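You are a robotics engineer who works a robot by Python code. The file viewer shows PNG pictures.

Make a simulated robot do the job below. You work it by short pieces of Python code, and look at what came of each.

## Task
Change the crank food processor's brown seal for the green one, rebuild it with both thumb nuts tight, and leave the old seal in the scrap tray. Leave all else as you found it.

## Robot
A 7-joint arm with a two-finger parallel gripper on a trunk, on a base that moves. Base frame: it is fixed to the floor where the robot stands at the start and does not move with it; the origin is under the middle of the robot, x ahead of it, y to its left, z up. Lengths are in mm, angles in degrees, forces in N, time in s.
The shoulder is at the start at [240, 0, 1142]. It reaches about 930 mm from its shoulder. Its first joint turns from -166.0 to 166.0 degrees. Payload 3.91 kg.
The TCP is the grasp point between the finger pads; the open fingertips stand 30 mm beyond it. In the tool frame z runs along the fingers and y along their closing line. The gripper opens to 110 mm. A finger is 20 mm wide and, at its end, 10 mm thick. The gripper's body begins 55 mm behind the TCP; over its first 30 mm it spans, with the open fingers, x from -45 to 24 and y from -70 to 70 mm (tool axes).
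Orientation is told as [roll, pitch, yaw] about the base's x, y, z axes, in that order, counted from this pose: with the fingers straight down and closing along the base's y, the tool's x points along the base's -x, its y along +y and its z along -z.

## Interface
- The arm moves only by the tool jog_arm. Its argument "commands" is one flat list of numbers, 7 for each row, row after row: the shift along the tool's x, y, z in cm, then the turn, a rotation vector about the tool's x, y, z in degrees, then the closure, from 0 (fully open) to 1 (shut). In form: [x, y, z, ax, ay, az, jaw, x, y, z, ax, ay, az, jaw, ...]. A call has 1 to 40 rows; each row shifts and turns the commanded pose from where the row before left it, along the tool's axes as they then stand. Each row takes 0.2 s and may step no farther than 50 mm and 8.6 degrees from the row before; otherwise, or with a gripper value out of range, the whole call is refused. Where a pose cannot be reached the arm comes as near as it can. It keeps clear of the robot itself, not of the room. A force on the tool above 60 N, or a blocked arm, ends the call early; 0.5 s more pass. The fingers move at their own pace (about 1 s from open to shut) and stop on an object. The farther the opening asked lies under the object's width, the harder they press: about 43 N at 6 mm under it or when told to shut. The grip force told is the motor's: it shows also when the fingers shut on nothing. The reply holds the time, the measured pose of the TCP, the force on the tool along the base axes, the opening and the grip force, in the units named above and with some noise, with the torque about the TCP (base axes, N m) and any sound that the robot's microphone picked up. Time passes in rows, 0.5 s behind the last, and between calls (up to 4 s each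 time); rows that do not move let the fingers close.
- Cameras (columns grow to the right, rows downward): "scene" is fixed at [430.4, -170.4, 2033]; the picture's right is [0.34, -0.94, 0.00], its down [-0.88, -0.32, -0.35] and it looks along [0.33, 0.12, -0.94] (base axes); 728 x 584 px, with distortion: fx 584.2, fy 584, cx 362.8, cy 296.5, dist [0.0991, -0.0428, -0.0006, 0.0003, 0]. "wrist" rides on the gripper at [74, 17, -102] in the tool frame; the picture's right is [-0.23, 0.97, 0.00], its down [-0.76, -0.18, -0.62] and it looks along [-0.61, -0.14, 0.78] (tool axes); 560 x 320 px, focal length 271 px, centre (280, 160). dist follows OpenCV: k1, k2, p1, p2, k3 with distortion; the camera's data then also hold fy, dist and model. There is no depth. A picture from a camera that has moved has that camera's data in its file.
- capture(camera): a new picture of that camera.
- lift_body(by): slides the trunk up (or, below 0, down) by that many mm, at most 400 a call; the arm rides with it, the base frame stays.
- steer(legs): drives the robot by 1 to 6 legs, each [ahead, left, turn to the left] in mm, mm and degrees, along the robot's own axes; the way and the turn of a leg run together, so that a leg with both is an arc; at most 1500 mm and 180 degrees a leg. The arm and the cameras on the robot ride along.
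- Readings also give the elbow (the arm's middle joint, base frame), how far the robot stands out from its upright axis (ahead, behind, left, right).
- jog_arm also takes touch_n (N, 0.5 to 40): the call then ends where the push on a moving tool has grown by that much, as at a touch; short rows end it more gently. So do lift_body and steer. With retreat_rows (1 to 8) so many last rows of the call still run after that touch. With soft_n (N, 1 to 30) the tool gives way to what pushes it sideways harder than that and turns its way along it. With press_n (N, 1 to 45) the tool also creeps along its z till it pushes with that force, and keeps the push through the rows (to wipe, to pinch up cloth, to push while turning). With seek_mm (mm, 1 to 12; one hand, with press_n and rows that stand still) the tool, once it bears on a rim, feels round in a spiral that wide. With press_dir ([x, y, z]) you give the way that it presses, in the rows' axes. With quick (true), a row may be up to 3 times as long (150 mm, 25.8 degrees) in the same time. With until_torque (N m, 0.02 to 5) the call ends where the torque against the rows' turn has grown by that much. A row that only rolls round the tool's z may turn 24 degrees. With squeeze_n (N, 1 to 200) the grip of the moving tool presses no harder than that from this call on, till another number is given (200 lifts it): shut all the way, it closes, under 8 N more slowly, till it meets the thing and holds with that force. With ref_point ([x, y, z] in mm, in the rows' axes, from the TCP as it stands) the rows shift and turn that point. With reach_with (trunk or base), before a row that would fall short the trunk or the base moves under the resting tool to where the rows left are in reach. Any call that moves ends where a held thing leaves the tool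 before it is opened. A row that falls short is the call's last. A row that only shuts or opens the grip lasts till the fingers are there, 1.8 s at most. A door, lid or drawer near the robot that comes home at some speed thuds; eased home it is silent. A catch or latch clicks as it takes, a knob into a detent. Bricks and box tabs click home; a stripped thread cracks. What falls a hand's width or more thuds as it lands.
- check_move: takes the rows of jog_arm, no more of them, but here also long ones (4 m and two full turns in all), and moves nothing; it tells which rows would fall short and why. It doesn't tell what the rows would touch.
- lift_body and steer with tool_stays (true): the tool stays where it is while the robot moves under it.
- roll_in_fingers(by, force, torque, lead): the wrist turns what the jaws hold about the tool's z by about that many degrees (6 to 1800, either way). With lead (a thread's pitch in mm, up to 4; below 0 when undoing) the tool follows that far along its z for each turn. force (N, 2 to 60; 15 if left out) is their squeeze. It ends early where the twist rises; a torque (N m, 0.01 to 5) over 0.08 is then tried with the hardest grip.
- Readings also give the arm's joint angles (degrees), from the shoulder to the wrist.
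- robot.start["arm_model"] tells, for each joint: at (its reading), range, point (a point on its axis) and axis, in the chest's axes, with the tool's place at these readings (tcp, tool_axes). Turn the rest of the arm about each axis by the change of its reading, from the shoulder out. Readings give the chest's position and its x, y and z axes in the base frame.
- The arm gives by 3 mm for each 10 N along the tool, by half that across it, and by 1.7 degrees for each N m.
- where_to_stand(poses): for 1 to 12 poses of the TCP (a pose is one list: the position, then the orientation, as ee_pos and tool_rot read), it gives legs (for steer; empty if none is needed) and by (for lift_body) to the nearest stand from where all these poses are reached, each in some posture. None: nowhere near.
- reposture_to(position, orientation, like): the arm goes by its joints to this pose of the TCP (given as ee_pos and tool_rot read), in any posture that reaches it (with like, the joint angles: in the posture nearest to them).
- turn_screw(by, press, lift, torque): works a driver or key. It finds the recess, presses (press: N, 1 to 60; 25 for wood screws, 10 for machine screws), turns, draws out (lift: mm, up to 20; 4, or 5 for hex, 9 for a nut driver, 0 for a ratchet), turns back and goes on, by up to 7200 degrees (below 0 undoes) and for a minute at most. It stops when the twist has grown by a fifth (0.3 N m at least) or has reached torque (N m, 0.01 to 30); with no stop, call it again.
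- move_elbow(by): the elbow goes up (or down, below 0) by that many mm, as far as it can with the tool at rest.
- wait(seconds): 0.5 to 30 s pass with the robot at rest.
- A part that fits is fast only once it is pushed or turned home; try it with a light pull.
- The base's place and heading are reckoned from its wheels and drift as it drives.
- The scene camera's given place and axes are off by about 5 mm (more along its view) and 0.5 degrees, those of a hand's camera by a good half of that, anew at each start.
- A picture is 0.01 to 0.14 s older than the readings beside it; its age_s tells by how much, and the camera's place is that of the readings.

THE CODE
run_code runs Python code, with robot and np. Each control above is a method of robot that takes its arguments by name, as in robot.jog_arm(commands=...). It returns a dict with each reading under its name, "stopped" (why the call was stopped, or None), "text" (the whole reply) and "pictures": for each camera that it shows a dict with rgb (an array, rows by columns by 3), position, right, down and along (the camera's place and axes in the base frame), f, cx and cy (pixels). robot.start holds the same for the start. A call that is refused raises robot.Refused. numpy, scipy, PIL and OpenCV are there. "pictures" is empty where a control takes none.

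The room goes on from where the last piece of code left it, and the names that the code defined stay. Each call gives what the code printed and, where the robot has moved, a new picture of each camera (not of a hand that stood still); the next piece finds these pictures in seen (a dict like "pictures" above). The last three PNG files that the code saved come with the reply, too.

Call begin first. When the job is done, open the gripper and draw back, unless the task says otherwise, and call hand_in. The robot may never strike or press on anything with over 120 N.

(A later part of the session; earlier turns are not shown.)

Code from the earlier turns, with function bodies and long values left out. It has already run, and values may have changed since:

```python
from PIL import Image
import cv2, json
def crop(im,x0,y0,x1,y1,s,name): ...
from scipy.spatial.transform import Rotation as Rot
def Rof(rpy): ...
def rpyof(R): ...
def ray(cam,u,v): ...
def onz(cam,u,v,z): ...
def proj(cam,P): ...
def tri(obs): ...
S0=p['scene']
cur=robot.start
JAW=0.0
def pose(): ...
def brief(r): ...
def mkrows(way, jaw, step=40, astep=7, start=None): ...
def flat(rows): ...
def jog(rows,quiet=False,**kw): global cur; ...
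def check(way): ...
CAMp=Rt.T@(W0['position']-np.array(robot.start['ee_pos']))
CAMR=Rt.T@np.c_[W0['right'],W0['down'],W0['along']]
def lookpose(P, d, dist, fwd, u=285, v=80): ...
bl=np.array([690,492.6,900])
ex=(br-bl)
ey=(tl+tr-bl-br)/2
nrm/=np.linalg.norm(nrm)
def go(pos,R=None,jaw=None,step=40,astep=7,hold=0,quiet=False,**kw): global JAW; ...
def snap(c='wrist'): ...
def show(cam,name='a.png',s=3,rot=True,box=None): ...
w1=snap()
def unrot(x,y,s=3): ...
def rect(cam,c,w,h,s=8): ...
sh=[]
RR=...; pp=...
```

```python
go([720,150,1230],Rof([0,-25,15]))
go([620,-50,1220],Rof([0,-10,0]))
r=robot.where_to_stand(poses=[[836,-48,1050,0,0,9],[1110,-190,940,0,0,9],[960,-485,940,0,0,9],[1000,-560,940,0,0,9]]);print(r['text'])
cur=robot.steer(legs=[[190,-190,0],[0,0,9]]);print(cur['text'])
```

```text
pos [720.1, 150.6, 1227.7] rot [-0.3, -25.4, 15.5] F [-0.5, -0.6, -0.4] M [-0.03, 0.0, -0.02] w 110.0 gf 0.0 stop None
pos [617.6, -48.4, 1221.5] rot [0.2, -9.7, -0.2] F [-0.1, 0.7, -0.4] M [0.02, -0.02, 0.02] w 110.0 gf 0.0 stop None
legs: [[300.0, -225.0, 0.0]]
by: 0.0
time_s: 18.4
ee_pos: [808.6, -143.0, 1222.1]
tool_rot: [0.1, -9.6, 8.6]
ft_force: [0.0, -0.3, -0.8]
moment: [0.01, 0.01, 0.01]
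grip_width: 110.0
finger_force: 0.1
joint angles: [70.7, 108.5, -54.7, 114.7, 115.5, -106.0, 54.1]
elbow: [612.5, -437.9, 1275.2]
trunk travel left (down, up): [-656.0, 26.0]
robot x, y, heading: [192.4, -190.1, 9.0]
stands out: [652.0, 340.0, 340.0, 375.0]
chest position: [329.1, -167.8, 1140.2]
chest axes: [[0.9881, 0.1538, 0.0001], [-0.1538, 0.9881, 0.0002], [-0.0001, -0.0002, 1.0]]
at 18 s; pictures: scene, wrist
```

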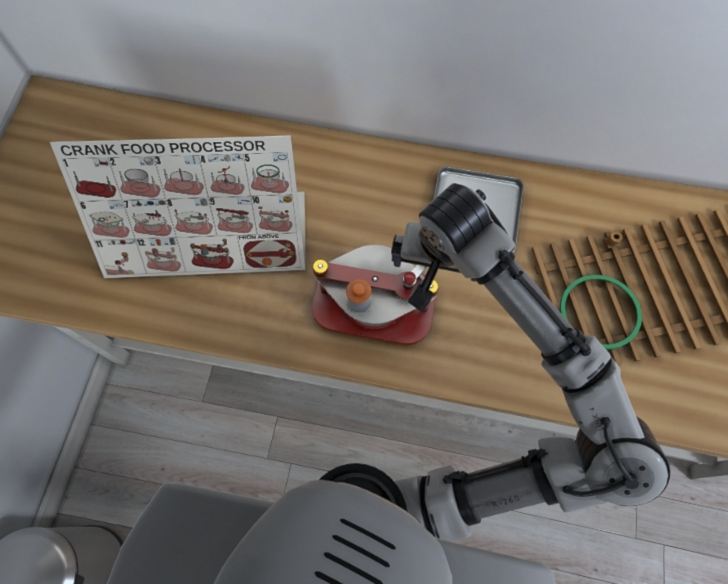

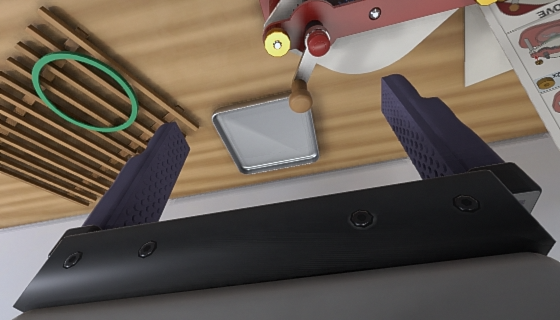

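```python
for P in ([1050,-190,935],[1110,-190,935],[960,-485,940],[1000,-600,950],[760,-200,915],[1000,30,920]):
    print(P);check([([P[0],P[1],1150],Rof([0,0,9])),(P,None)])
for i in range(6):
    r=robot.capture(camera='wrist');w=r['pictures']['wrist']
    print(r.get('ee_pos'),r.get('tool_rot'),r.get('joint angles'),np.round(w['position'],2).tolist(),np.round(w['along'],4).tolist())
print(r['text'])
for i in range(4):
    cur=robot.wait(seconds=0.5);print(brief(cur),cur['chest position'],cur['joint angles'])
```

```text
[1050, -190, 935]
every row is in reach
[1110, -190, 935]
every row is in reach
[960, -485, 940]
every row is in reach
[1000, -600, 950]
would fall short: row 9, 10, 11, 12, 13 (row 9: the arm is stretched; short by 39.0 mm and 1.0 degrees; no clear posture reaches the last pose from here; it does with the base 100.0 mm ahead and 0.0 to the left; it does with the tool turned by [-9.0, -12.0, 0.0] degrees about the base axes; with reach_with the robot looks for a place from which the rows are in reach)
[760, -200, 915]
every row is in reach
[1000, 30, 920]
every row is in reach
None None None [716.8, -139.8, 1311.2] [0.7412, -0.0311, -0.6705]
None None None [716.8, -139.8, 1311.2] [0.7412, -0.0311, -0.6705]
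None None None [716.8, -139.8, 1311.2] [0.7412, -0.0311, -0.6705]
None None None [716.8, -139.8, 1311.2] [0.7412, -0.0311, -0.6705]
None None None [716.8, -139.8, 1311.2] [0.7412, -0.0311, -0.6705]
None None None [716.8, -139.8, 1311.2] [0.7412, -0.0311, -0.6705]
taken
pos [807.1, -142.5, 1222.4] rot [0.1, -9.6, 8.6] F [0.6, 0.1, -1.0] M [-0.01, 0.0, 0.02] w 110.0 gf 0.0 stop None [329.1, -167.4, 1140.2] [70.7, 108.4, -54.7, 114.8, 115.5, -105.9, 54.1]
pos [807.1, -142.5, 1222.4] rot [0.1, -9.6, 8.6] F [-0.1, -0.6, -0.2] M [0.02, 0.01, -0.04] w 110.0 gf 0.0 stop None [329.1, -167.5, 1140.2] [70.7, 108.4, -54.7, 114.8, 115.5, -105.9, 54.1]
pos [807.1, -142.6, 1222.4] rot [0.1, -9.6, 8.6] F [0.0, 0.3, 0.1] M [-0.03, -0.01, 0.02] w 110.0 gf 0.2 stop None [329.1, -167.5, 1140.2] [70.7, 108.4, -54.7, 114.8, 115.5, -105.9, 54.1]
pos [807.1, -142.6, 1222.4] rot [0.1, -9.6, 8.6] F [0.1, 0.0, -0.3] M [0.0, 0.05, -0.01] w 110.0 gf 0.0 stop None [329.1, -167.5, 1140.2] [70.7, 108.4, -54.7, 114.8, 115.5, -105.9, 54.1]
at 20 s; pictures: scene, wrist
```

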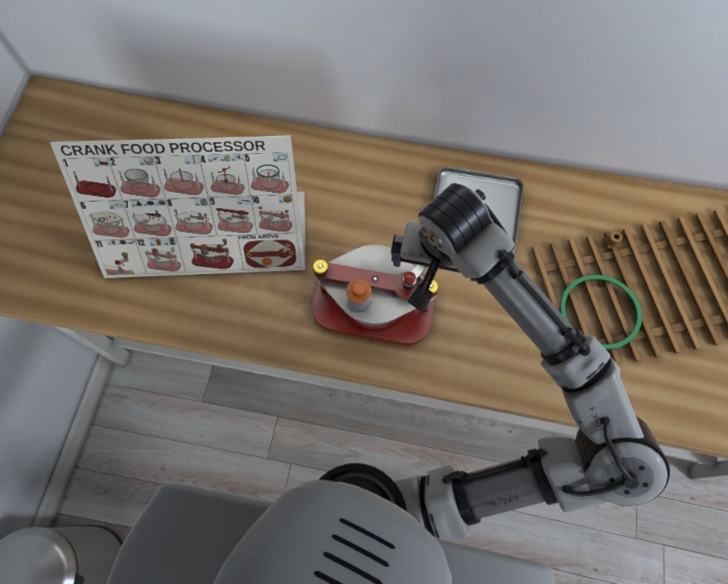

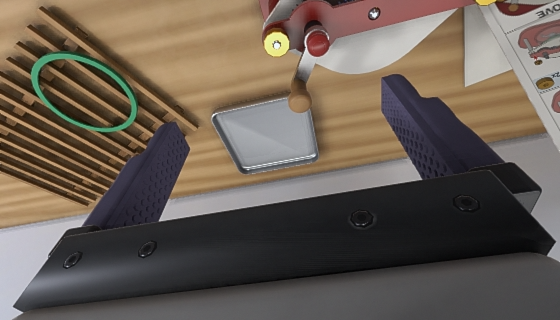

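```python
V={}
def view(name,settle=0.5):
    global cur
    if settle: cur=robot.wait(seconds=settle)
    w=dict(snap());w['ee']=np.array(cur['ee_pos']);w['rot']=np.array(cur['tool_rot']);w['q']=cur['joint angles'];w['gw']=cur['grip_width']
    V[name]=w;return w
w=view('v0');Rt=Rof(w['rot']);print(Rt.T@(w['position']-w['ee']),np.round(Rt.T@np.c_[w['right'],w['down'],w['along']],4).tolist())
print(tri([(S0,431,286),(w,277,44)]),tri([(S0,374,278),(w,374,13)]),tri([(S0,431,252),(w,300,101)]),tri([(S0,410,278),(w,318,46)]))
C=np.array([838,-48,1015.])
def lookdown(P,yaw,ztcp,u=285,v=70):
    R=Rof([0,0,yaw]);r=R@CAMR@np.array([(u-280)/271.3,(v-160)/271.3,1]);off=R@CAMp
    t=(P[2]-(ztcp+off[2]))/r[2]
    return np.array(P)-r*t-off,R
for i,yaw in enumerate([9,99,189]):
    pp,RR=lookdown(C,yaw,1170);go(pp,RR)
    w=view('t%d'%yaw);show(w,'abc'[i]+'.png');print(w['q'])
    Rt=Rof(w['rot']);print(Rt.T@(w['position']-w['ee']))
```

```text
[  72.8   16.8 -102.3] [[-0.227, -0.7621, -0.6063], [0.9739, -0.1768, -0.1423], [0.0011, -0.6228, 0.7823]]
(array([ 916.7, -145.8,  872.6]), [3.8, 3.8]) (array([ 819.3,  -50.1, 1047.9]), [1.4, 1.4]) (array([ 897.7, -126.7, 1063.3]), [5.5, 5.5]) (array([ 803.3, -115.4, 1137.3]), [2.8, 2.8])
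pos [819.6, -54.9, 1170.7] rot [0.0, -0.1, 8.9] F [-0.3, 0.0, -1.1] M [0.04, -0.02, -0.02] w 110.0 gf 0.1 stop None
[55.7, 110.1, -66.7, 110.8, 117.7, -103.0, 62.4]
[  72.6   17.2 -103.1]
pos [843.5, -63.4, 1169.0] rot [0.5, -0.1, 99.4] F [0.1, 0.9, -0.3] M [-0.02, 0.02, 0.01] w 110.0 gf 0.0 stop None
[54.6, 108.5, -67.6, 106.8, 115.4, -104.9, -31.1]
[  75.6   17.7 -102.7]
pos [856.9, -44.6, 1171.1] rot [0.1, 0.1, -171.0] F [0.1, 0.7, -0.2] M [0.0, -0.02, -0.03] w 110.0 gf 0.0 stop None
[50.3, 108.0, -67.9, 103.5, 113.5, -106.0, -120.0]
[  72.1   17.  -103.3]
at 30 s; pictures: scene, wrist, a.png, b.png, c.png
```

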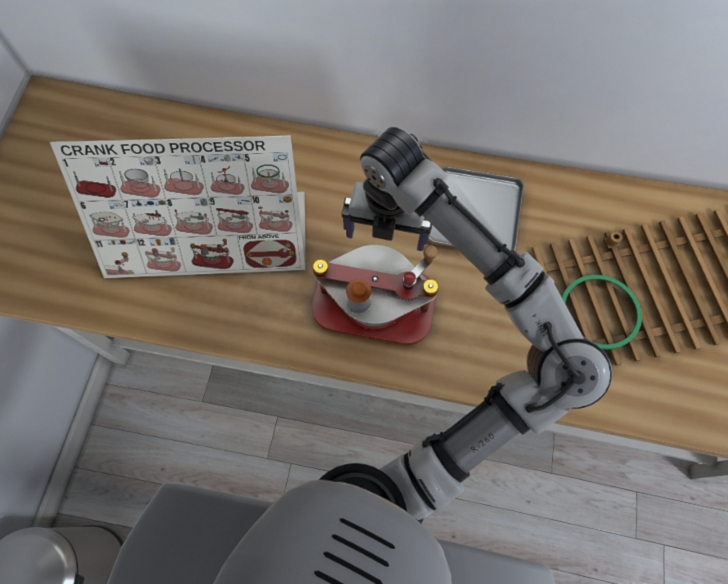

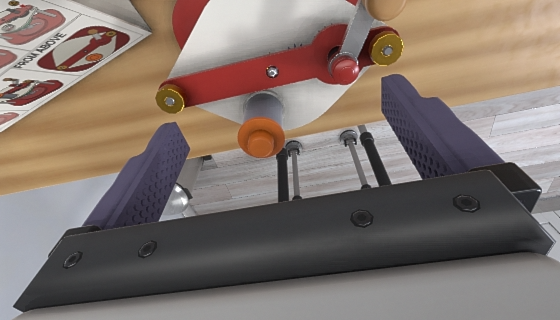

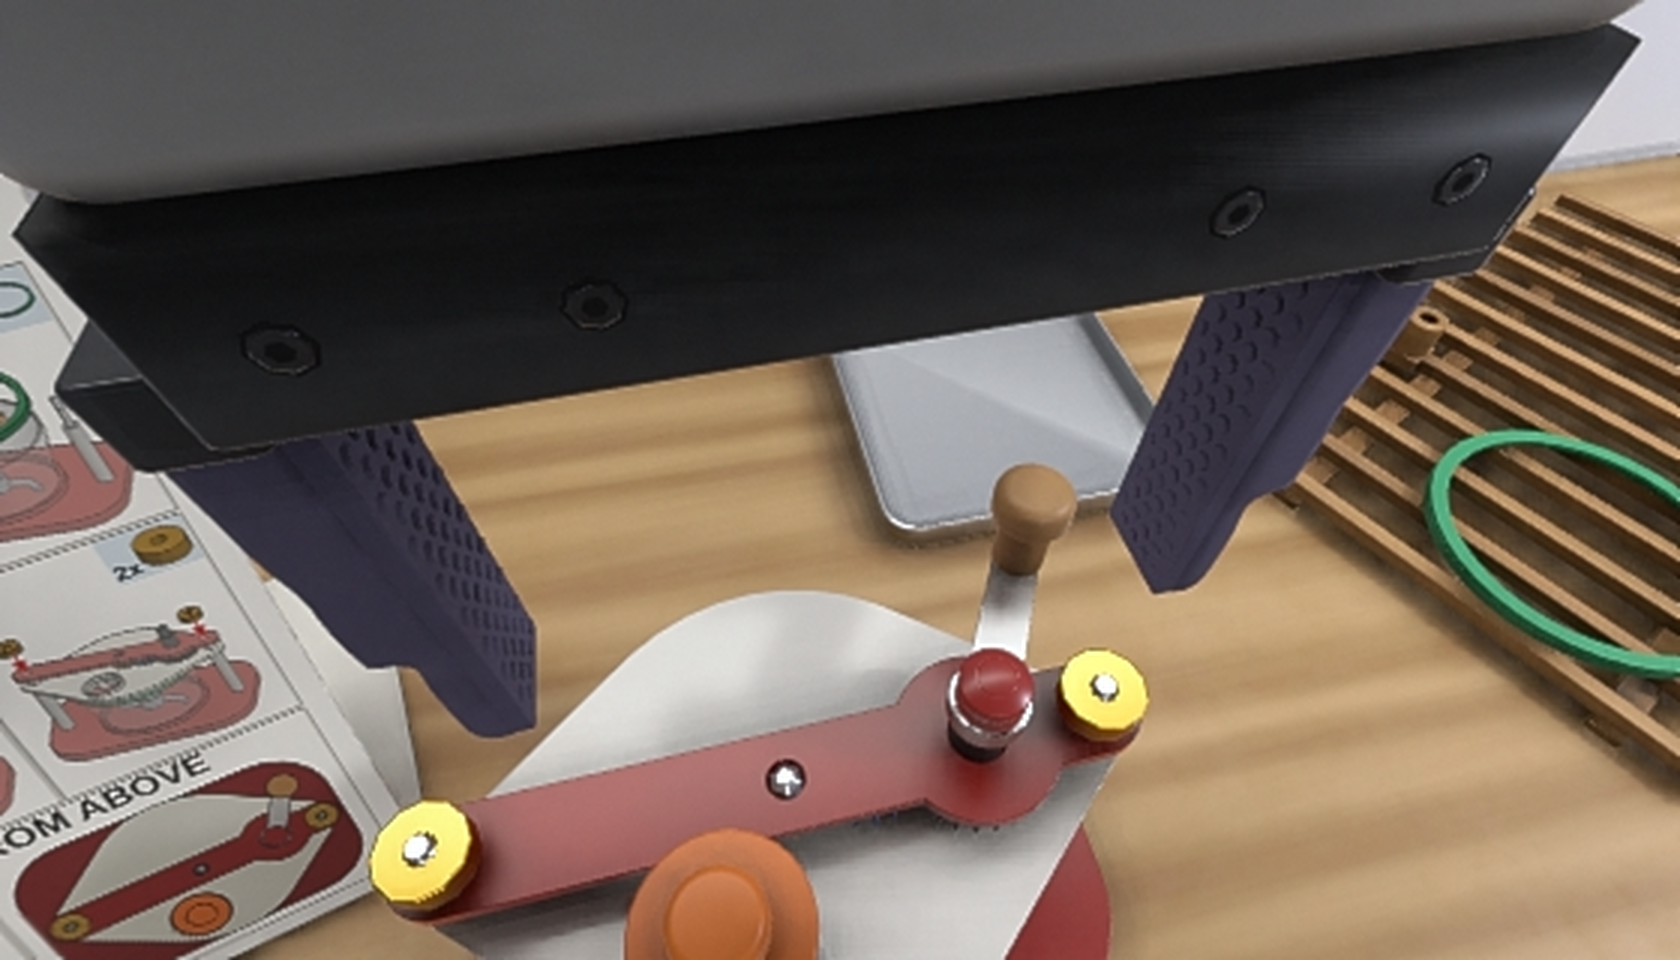

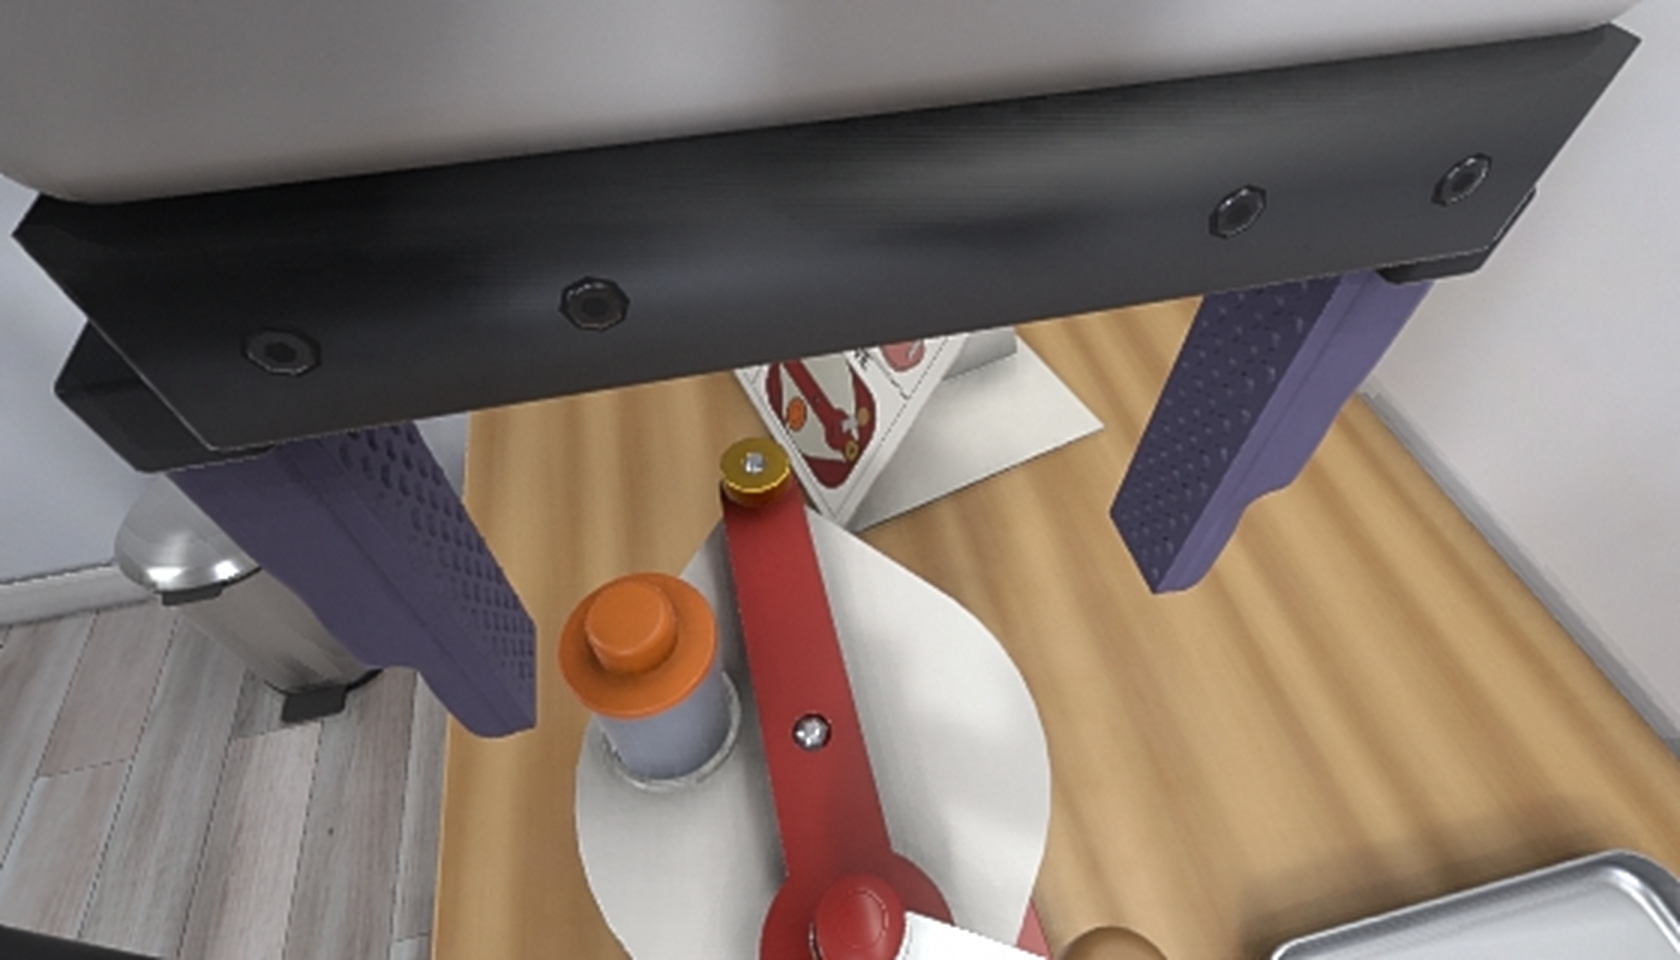

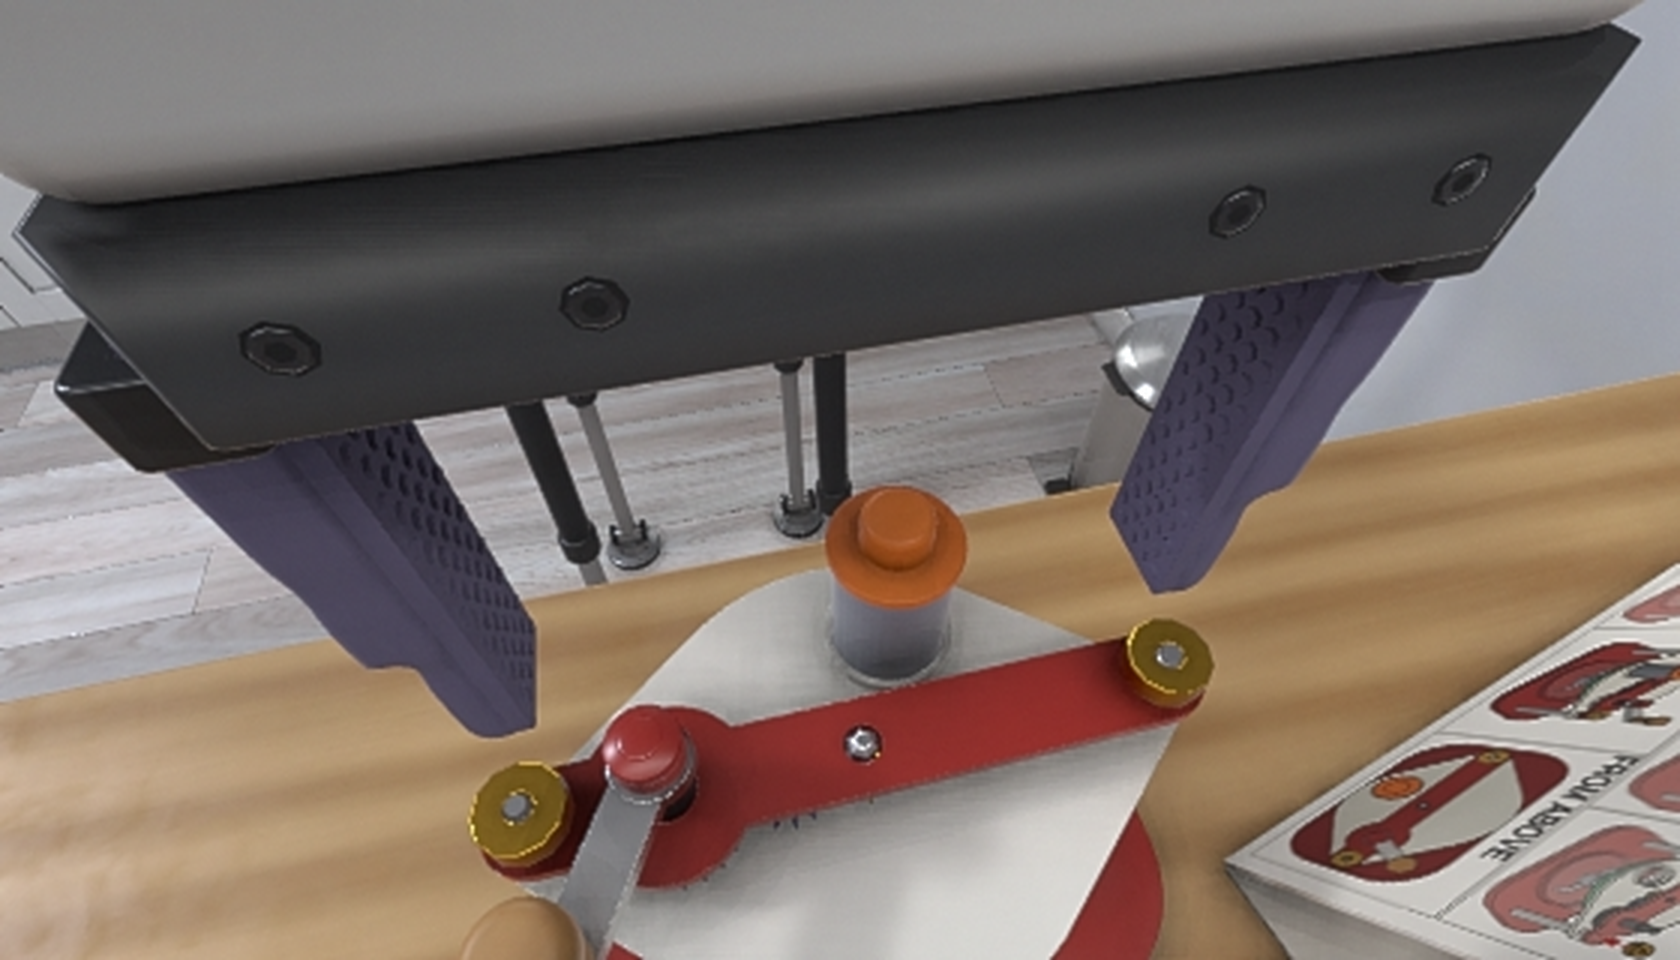

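```python
def U(n,x,y): return (V[n],*unrot(x,y))
obs={'pL':[('t9',420,848),('t99',754,462),('t189',1170,655)],
'pR':[('t9',1104,687),('t189',516,806)],
'sp':[('t9',786,778),('t99',812,732),('t189',862,744)],
'push':[('t9',716,916),('t99',628,616),('t189',898,519)],
'cap':[('t9',995,680),('t99',858,912),('t189',643,740)]}
for k,o in obs.items(): print(k,tri([U(*x) for x in o]))
AM=robot.start['arm_model']
def fk(r):
    q=np.array(r['joint angles']);T=np.eye(4)
    for i in range(7):
        a=np.array(AM['axis'][i]);a/=np.linalg.norm(a);pt=np.array(AM['point'][i])
        Ri=Rot.from_rotvec(a*(q[i]-AM['at'][i]),degrees=True).as_matrix();Ti=np.eye(4);Ti[:3,:3]=Ri;Ti[:3,3]=pt-Ri@pt;T=T@Ti
    Cx=np.array(r['chest axes']).T
    return np.array(r['chest position'])+Cx@(T[:3,:3]@np.array(AM['tcp'])+T[:3,3])
CAMp=np.array([73.7,17.2,-102.5])
def campose(w):
    Rc=np.c_[w['right'],w['down'],w['along']];R=Rc@np.linalg.inv(CAMR);R=Rot.from_matrix(R).as_matrix()
    return w['position']-R@CAMp,R
p0=pose()[0]
for i in range(8):
    jog([[0.3,0,0,0,0,0,0]],quiet=True);w=view('x')
    print(np.array(cur['ee_pos']),campose(w)[0],fk(cur),np.round(rpyof(campose(w)[1]),2).tolist(),cur['tool_rot'],cur['chest position'])
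```

```text
pL (array([ 817.1,   67.6, 1024.1]), [0.7, 1.2, 1.9])
pR (array([ 849.9, -141.2, 1025.9]), [1.3, 1.3])
sp (array([ 834.1,  -37.5, 1009.3]), [1.0, 1.6, 2.4])
push (array([ 784.8,  -22.7, 1066.8]), [1.1, 1.0, 2.0])
cap (array([ 843.7, -100.2, 1051.9]), [1.5, 1.0, 2.1])
[ 859.4  -44.7 1170.6] [ 860.3  -44.4 1171.6] [ 860.   -43.6 1170.7] [0.11, -0.05, -171.2] [0.1, 0.0, -171.2] [329.7, -167.3, 1139.5]
[ 862.6  -43.3 1171.1] [ 861.4  -43.3 1171.3] [ 862.7  -43.2 1170.6] [0.23, 0.06, -171.13] [0.1, 0.0, -171.1] [329.7, -167.3, 1139.5]
[ 864.4  -42.2 1170.8] [ 865.9  -42.4 1170.4] [ 865.4  -42.2 1170.2] [0.13, -0.01, -171.16] [0.1, 0.0, -171.1] [329.7, -167.3, 1139.5]
[ 866.9  -42.9 1170.3] [ 867.6  -42.1 1170.6] [ 868.6  -42.1 1170.3] [0.11, 0.03, -171.15] [0.1, 0.0, -171.2] [329.7, -167.3, 1139.5]
[ 871.8  -42.9 1170.1] [ 871.6  -42.5 1170.3] [ 871.7  -41.8 1170.5] [0.08, 0.06, -171.22] [0.1, 0.0, -171.2] [329.7, -167.3, 1139.5]
[ 873.8  -42.2 1169.9] [ 873.7  -40.1 1170.8] [ 875.2  -41.5 1171.2] [0.13, 0.08, -171.16] [0.1, 0.0, -171.2] [329.9, -167.8, 1142.2]
[ 876.   -41.5 1171.3] [ 877.8  -40.6 1171.4] [ 878.3  -41.6 1172.1] [0.18, -0.01, -171.11] [0.1, 0.0, -171.2] [329.9, -167.8, 1142.2]
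[ 880.   -39.9 1170.4] [ 880.1  -40.7 1170.5] [ 880.9  -40.2 1171.4] [0.15, 0.03, -171.16] [0.1, 0.0, -171.1] [329.9, -167.8, 1142.2]
at 38 s; pictures: scene, wrist
```

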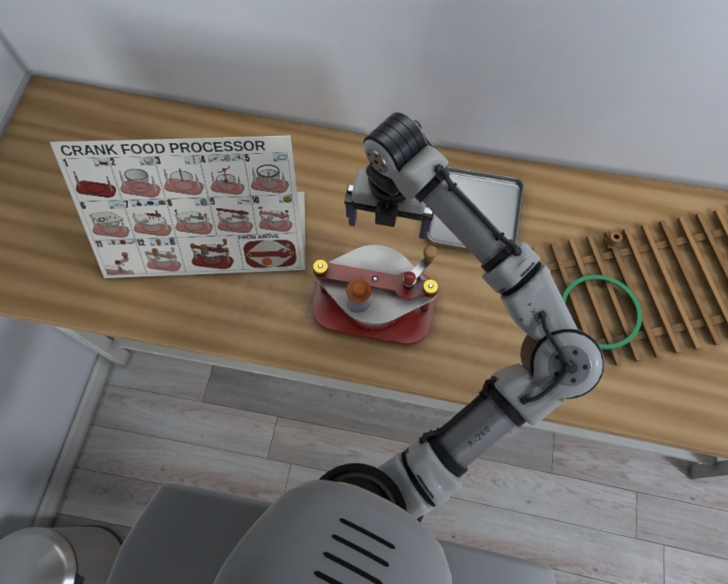

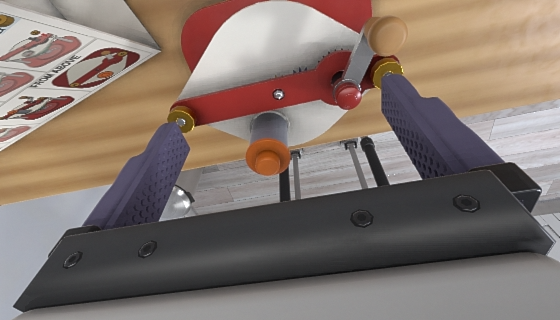

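```python
def est():
    return np.array(cur['ee_pos'],float),Rof(cur['tool_rot'])
def dirv(az,el): return np.array([np.cos(np.radians(el))*np.cos(np.radians(az)),np.cos(np.radians(el))*np.sin(np.radians(az)),-np.sin(np.radians(el))])
cands={}
for nm,P,az,el,dist,v in [('r',[845,-110,1010],99,12,235,95),('rf',[840,-85,1005],55,10,260,95),('rb',[845,-85,1005],140,10,260,95),('f',[838,-60,1005],20,25,270,110),('lf',[825,0,1005],-30,15,270,100)]:
    pp,RR=lookpose(P,dirv(az,el),dist,[0,0,1],v=v);cands[nm]=(pp,RR)
    print(nm,pp,rpyof(RR),'cam',pp+RR@CAMp,'tips',pp+RR@[0,60,30],pp+RR@[0,-60,30])
    check([([pp[0],pp[1],1170],RR),(pp,RR)])
```

```text
r [ 869.1 -210.2 1056.2] [  5.  -53.4  99. ] cam [ 881.  -337.  1058.9] tips [ 804.4 -200.5 1041.5] [ 921.1 -173.4 1035.2]
every row is in reach
rf [ 772.7 -195.3 1051.9] [  5.  -55.4  55. ] cam [ 693.1 -294.7 1050.1] tips [ 733.2 -142.9 1038. ] [ 836.1 -204.3 1032. ]
every row is in reach
rb [ 949.  -161.6 1051.9] [  5.  -55.4 140. ] cam [1041.1 -249.6 1050.1] tips [ 893.3 -196.4 1038. ] [ 963.5  -99.3 1032. ]
would fall short: row 5, 6, 7, 8 (row 5: joint 5, 6 at its end (1 is at the shoulder); short by 7.0 mm and 3.0 degrees; another posture of the arm reaches the last pose; with reach_with the robot looks for a place from which the rows are in reach)
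f [ 724.6 -108.4 1081.6] [  5.9 -37.4  20. ] cam [ 608.1 -143.7 1119.1] tips [ 716.7  -44.5 1062.7] [ 764.5 -154.1 1053. ]
would fall short: row 14, 15, 16 (row 14: joint 4 at its end (1 is at the shoulder); short by 4.0 mm and 3.0 degrees; the last pose is in reach with the trunk moved by -100.0 mm; with reach_with the robot looks for a place from which the rows are in reach)
lf [ 705.    60.5 1063.4] [  5.3 -49.4 -30. ] cam [ 599.1  130.4 1074.9] tips [ 752.3  105.4 1047.6] [ 699.8   -2.3 1040.4]
would fall short: row 8, 9, 10, 11, 12, 13, 14, 15 (row 8: joint 2, 6, 7 at its end (1 is at the shoulder); short by 14.0 mm and 12.0 degrees; another posture of the arm reaches the last pose; with reach_with the robot looks for a place from which the rows are in reach)
at 38 s; pictures: scene, wrist
```

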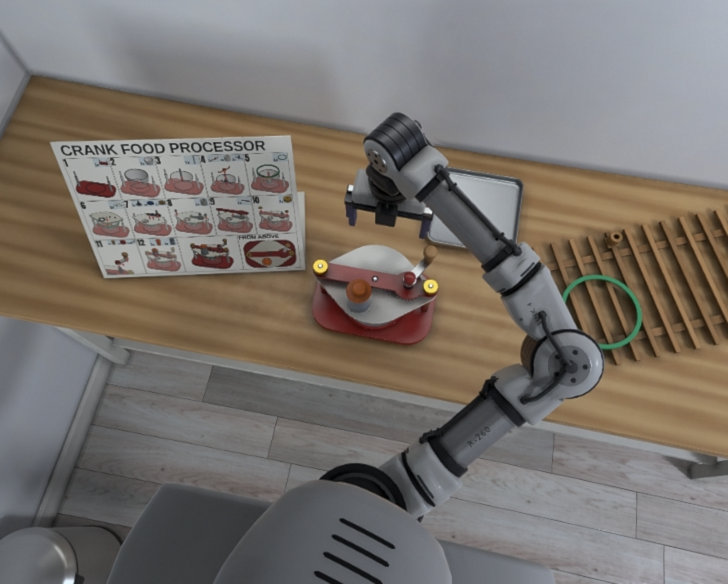

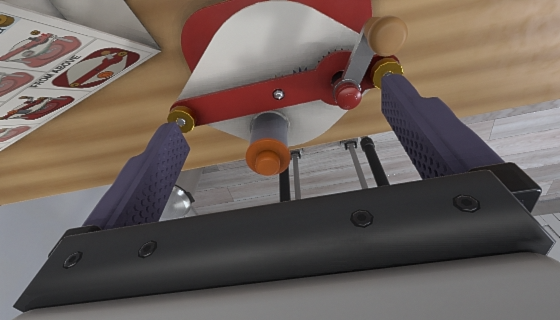

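```python
pp,RR=cands['r'];pp=pp+[2,-15,0]
go([pp[0],pp[1],1170],RR);go(pp,RR);show(view('r'),'a.png')
pp2,RR=cands['rf']
go([830,-250,1060],Rof([5,-55,77]));go(pp2,RR);show(view('rf'),'b.png')
pp,RR=lookpose([835,-60,1003],dirv(40,8),270,[0,0,1],v=90);print(pp,pp+RR@[0,60,30],pp+RR@[0,-60,30]);check([(pp,RR)])
```

```text
pos [870.3, -226.0, 1171.1] rot [4.7, -53.4, 99.4] F [-0.8, -0.4, 1.4] M [0.01, 0.0, 0.03] w 110.0 gf 0.0 stop None
pos [871.5, -225.1, 1057.0] rot [4.7, -53.4, 99.6] F [0.6, -0.1, 0.4] M [0.02, 0.01, 0.03] w 110.0 gf 0.0 stop None
pos [829.6, -250.3, 1059.3] rot [5.9, -55.0, 76.0] F [0.0, -0.7, 0.1] M [-0.01, 0.02, -0.02] w 110.0 gf 0.1 stop None
pos [774.2, -194.5, 1051.2] rot [4.6, -55.4, 55.5] F [-0.3, -1.0, 0.1] M [0.0, -0.04, -0.03] w 110.0 gf 0.0 stop None
[ 732.9 -156.9 1049. ] [ 709.1  -95.6 1035.9] [ 792.5 -181.7 1030.7]
would fall short: row 1, 2 (row 1: the arm would meet the robot's body; short by 7.0 mm and 2.0 degrees; the last pose is in reach with the trunk moved by -150.0 mm; with reach_with the robot looks for a place from which the rows are in reach)
at 46 s; pictures: scene, wrist, a.png, b.png
```

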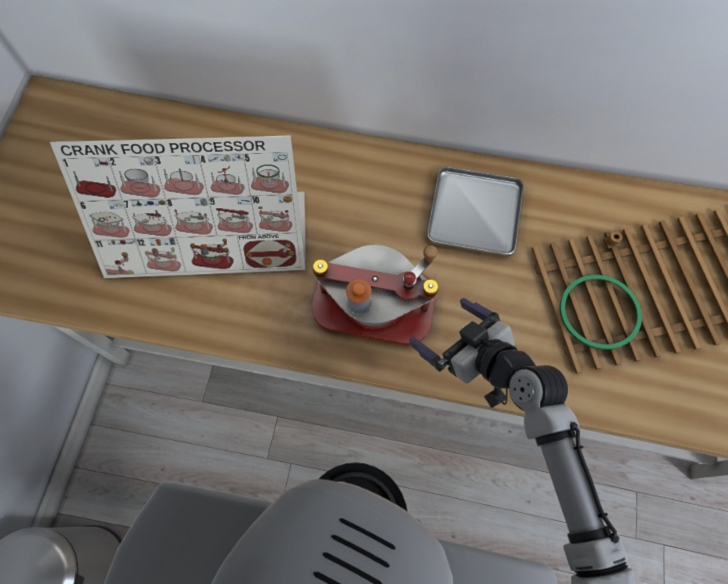

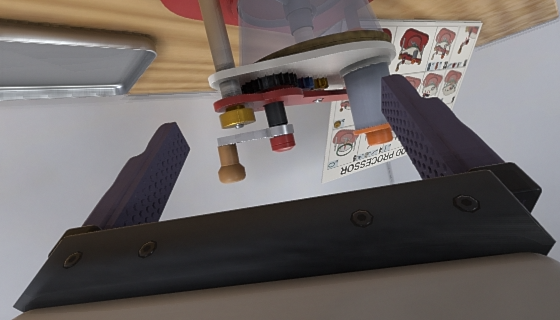

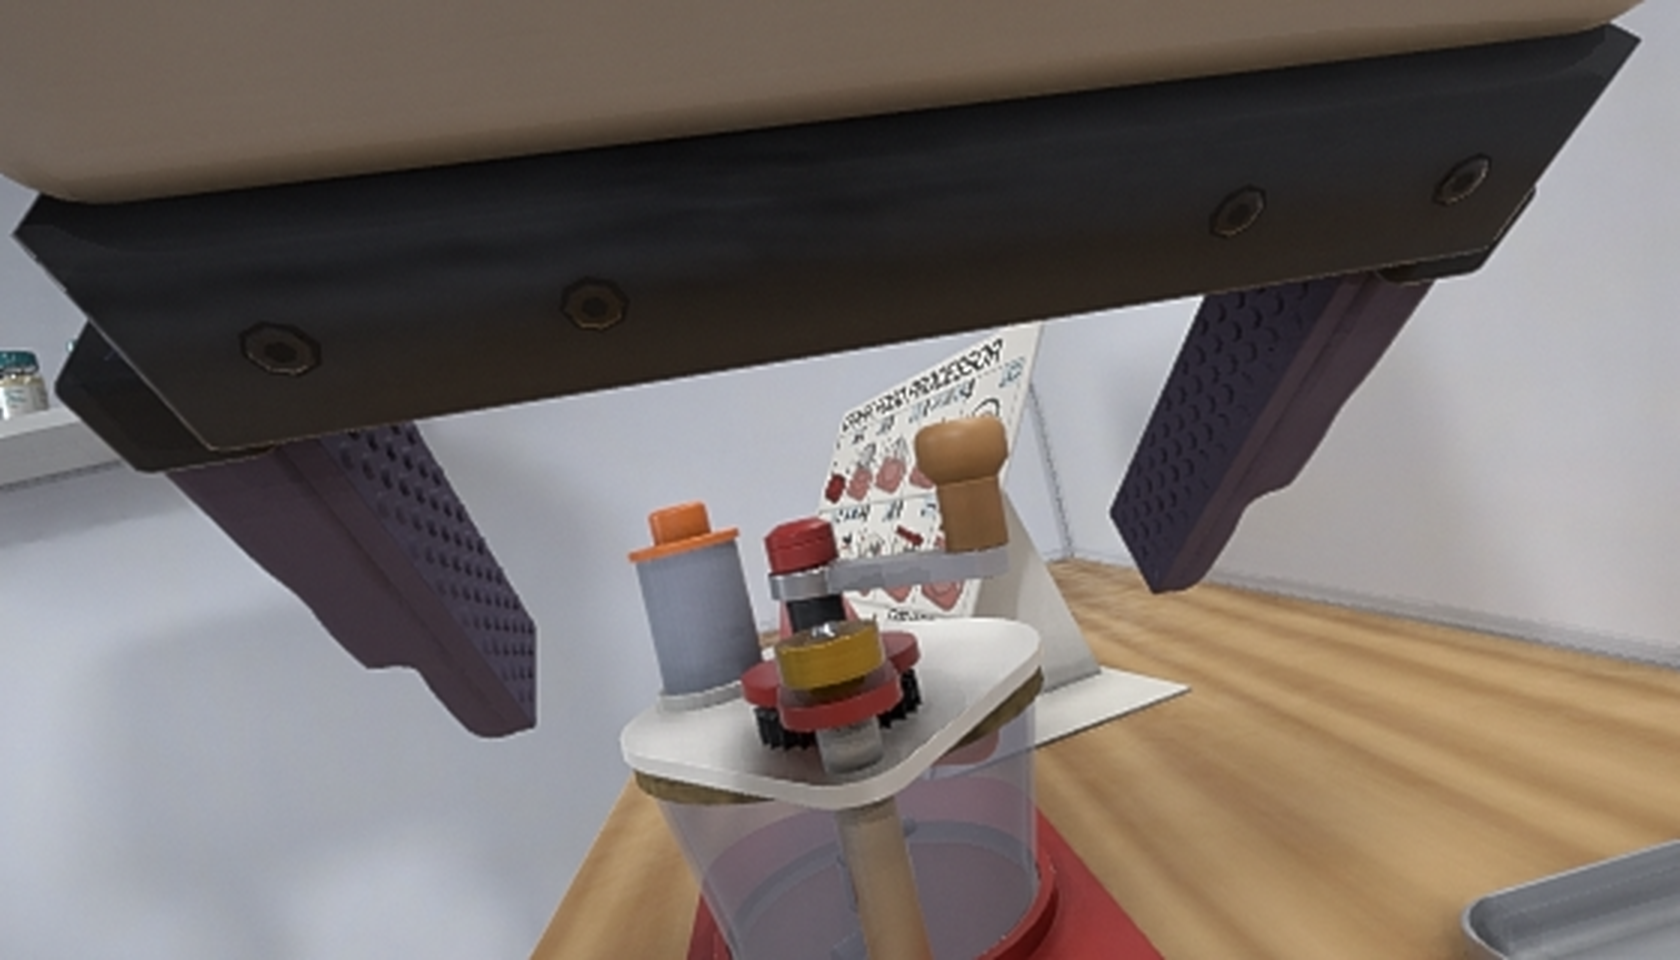

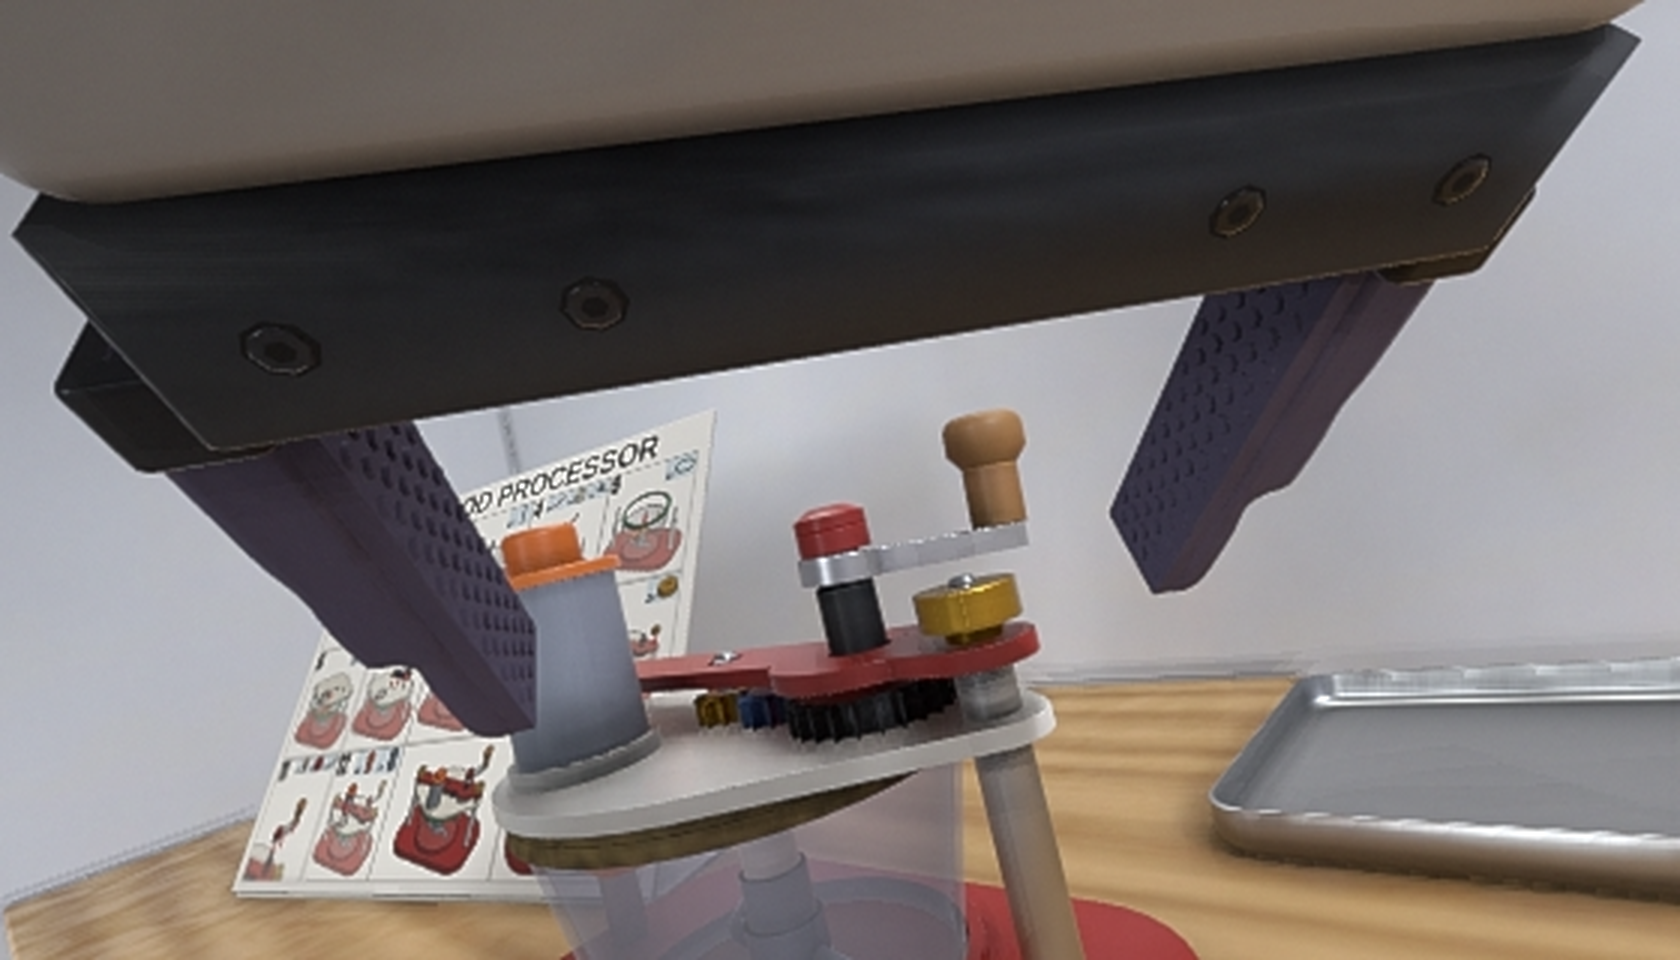

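```python
LOG=[]
EST={'p':None,'var':1.0}
FKB=np.array([0.,0,0])
def fkbias(q):
    if not LOG: return np.zeros(3)
    Q=np.array([l[0] for l in LOG]);D=np.array([l[1] for l in LOG])
    d=np.linalg.norm((Q-np.array(q))[:,:6],axis=1);w=np.exp(-(d/25)**2)+1e-3
    return (w[:,None]*D).sum(0)/(w.sum()+1.0)
def absorb(r,moved=None,cam=None):
    # fuse ee_pos, FK, camera pose, dead reckoning
    e=np.array(r['ee_pos'],float);f=fk(r);ms=[e]
    if cam is not None: ms.append(campose(cam)[0])
    for m in ms: LOG.append((r['joint angles'],m-f))
    ms.append(f-0+fkbias(r['joint angles']))
    w=np.array([1/.4]*(len(ms)-1)+[1/.25]);m=(np.array(ms)*w[:,None]).sum(0)/w.sum();mv=1/w.sum()
    if moved is None or EST['p'] is None or np.linalg.norm(EST['p']+moved-m)>2.0:
        EST['p'],EST['var']=m,mv
    else:
        pv=EST['var']+0.02+min(1.0,(0.015*np.linalg.norm(moved))**2);K=pv/(pv+mv)
        EST['p']=EST['p']+moved+K*(m-EST['p']-moved);EST['var']=(1-K)*pv
def pose(): return EST['p'].copy(),Rof(cur['tool_rot'])
def upd(r,moved=None):
    global cur
    cur=r;absorb(r,moved,r['pictures'].get('wrist') if r.get('pictures') else None);return r
def brief(r):
    snd={k:v for k,v in r.items() if 'sound' in k or 'hear' in k}
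    return f"est {EST['p']} rot {r['tool_rot']} F {r['ft_force']} M {r['moment']} w {r['grip_width']} gf {r['finger_force']} stop {r['stopped']} {snd if snd else ''}"
def jog(rows,quiet=False,**kw):
    for i in range(0,len(rows),40):
        ch=rows[i:i+40];R=pose()[1];mv=np.zeros(3);ang=0
        for r_ in ch:
            mv+=R@np.array(r_[:3])*10;R=R@Rot.from_rotvec(r_[3:6],degrees=True).as_matrix();ang+=np.linalg.norm(r_[3:6])
        r=robot.jog_arm(commands=flat(ch),**kw)
        free=not r['stopped'] and ang<3 and not any(k in kw for k in('press_n','soft_n','ref_point')) and np.linalg.norm(r['ft_force'])<3
        upd(r,mv if free else None)
        if cur['stopped']: break
    if not quiet: print(brief(cur))
    return cur
def view(name):
    w=dict(snap());w['ee']=np.array(cur['ee_pos']);w['rot']=np.array(cur['tool_rot']);w['q']=cur['joint angles'];w['gw']=cur['grip_width']
    w['p'],w['R']=pose();V[name]=w;return w
def goto(pos,R=None,jaw=None,tol=0.35,quiet=False,**kw):
    if R is None: R=pose()[1]
    go(pos,R,jaw,quiet=True,hold=1,**kw)
    for i in range(3):
        p_,R_=pose()
        if cur['stopped'] or (np.linalg.norm(p_-pos)<tol and Rot.from_matrix(R_.T@R).magnitude()<np.radians(.2)): break
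        if np.linalg.norm(p_-pos)>6: print('far off!');break
        go(pos,R,quiet=True,hold=1)
    if not quiet: print(brief(cur))
def D(yaw): return Rof([0,0,yaw])
def jw(width): return 1-width/110
upd(robot.wait(seconds=.5))
go([780,-220,1180],Rof([3,-40,50]));print(cur['pictures'].keys())
go([817,67,1170],D(39),jaw=jw(55))
for z in (1140,1075):
    for yaw in ([-81,-21,39,99,159,219] if z>1100 else [219,159,99,39,-21,-81]):
        goto(np.array([817,67.5,z]),D(yaw));view(f'cL{z}_{yaw}')
def montage(names,box,s,name,cols=4):
    ims=[Image.fromarray(V[n]['rgb'][box[1]:box[3],box[0]:box[2]]).resize(((box[2]-box[0])*s,(box[3]-box[1])*s),Image.LANCZOS) for n in names]
    w,h=ims[0].size;M=Image.new('RGB',(w*cols,h*int(np.ceil(len(ims)/cols))))
    for i,I in enumerate(ims): M.paste(I,((i%cols)*w,(i//cols)*h))
    M.save(name)
montage([n for n in V if n.startswith('cL')],(230,0,340,130),4,'a.png')
```

```text
est [ 779.6 -221.2 1181.2] rot [3.2, -39.9, 50.1] F [0.6, 0.2, -0.4] M [-0.01, 0.01, 0.03] w 110.0 gf 0.1 stop None 
dict_keys([])
est [ 819.5   67.3 1169.4] rot [-0.1, 0.1, 38.7] F [0.8, -0.2, -0.5] M [0.0, 0.01, 0.01] w 55.5 gf 0.1 stop None 
est [ 817.1   67.3 1139.5] rot [0.0, -0.2, -81.2] F [-0.8, 0.4, 0.3] M [-0.05, 0.02, 0.0] w 55.5 gf 0.0 stop None 
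est [ 817.    67.6 1139.8] rot [-0.2, 0.0, -20.8] F [-0.2, -0.3, 0.5] M [0.0, 0.02, 0.01] w 55.5 gf 0.1 stop None 
est [ 816.9   67.5 1140.2] rot [-0.6, -0.2, 39.2] F [0.3, -0.2, 0.0] M [0.01, -0.01, 0.01] w 55.5 gf 0.0 stop None 
est [ 817.1   67.3 1140.2] rot [0.1, -0.1, 98.7] F [-0.4, 0.4, 0.5] M [0.0, 0.0, 0.0] w 55.5 gf 0.0 stop None 
est [ 817.1   67.1 1140.1] rot [-0.2, 0.0, 158.5] F [0.1, -0.3, 0.2] M [-0.02, 0.0, 0.0] w 55.5 gf 0.0 stop None 
est [ 817.2   67.5 1140. ] rot [-0.1, 0.5, -140.9] F [-0.4, 0.3, -0.3] M [0.02, -0.03, 0.01] w 55.5 gf 0.0 stop None 
est [ 816.8   67.5 1074.9] rot [-0.1, 0.0, -140.9] F [0.9, 0.0, -0.3] M [-0.03, -0.03, 0.0] w 55.5 gf 0.1 stop None 
est [ 817.1   67.5 1074.9] rot [-0.1, 0.0, 159.3] F [0.7, 1.6, 0.9] M [0.01, -0.01, 0.03] w 55.5 gf 0.0 stop None 
est [ 817.2   67.6 1075. ] rot [0.4, -0.3, 98.8] F [-0.1, 0.2, 0.1] M [-0.02, 0.0, -0.01] w 55.5 gf 0.1 stop None 
est [ 816.7   68.1 1075. ] rot [-0.1, 0.2, 39.1] F [0.6, 0.9, 0.1] M [-0.01, 0.01, 0.01] w 55.5 gf 0.0 stop None 
est [ 817.1   67.5 1074.9] rot [0.1, 0.2, -21.3] F [0.0, -0.3, -0.1] M [0.01, 0.01, 0.01] w 55.5 gf 0.0 stop None 
est [ 817.3   67.4 1075.1] rot [-0.3, 0.1, -81.2] F [-0.8, -0.1, 0.4] M [0.0, -0.03, -0.03] w 55.5 gf 0.0 stop None
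at 98 s; pictures: scene, wrist, a.png
```

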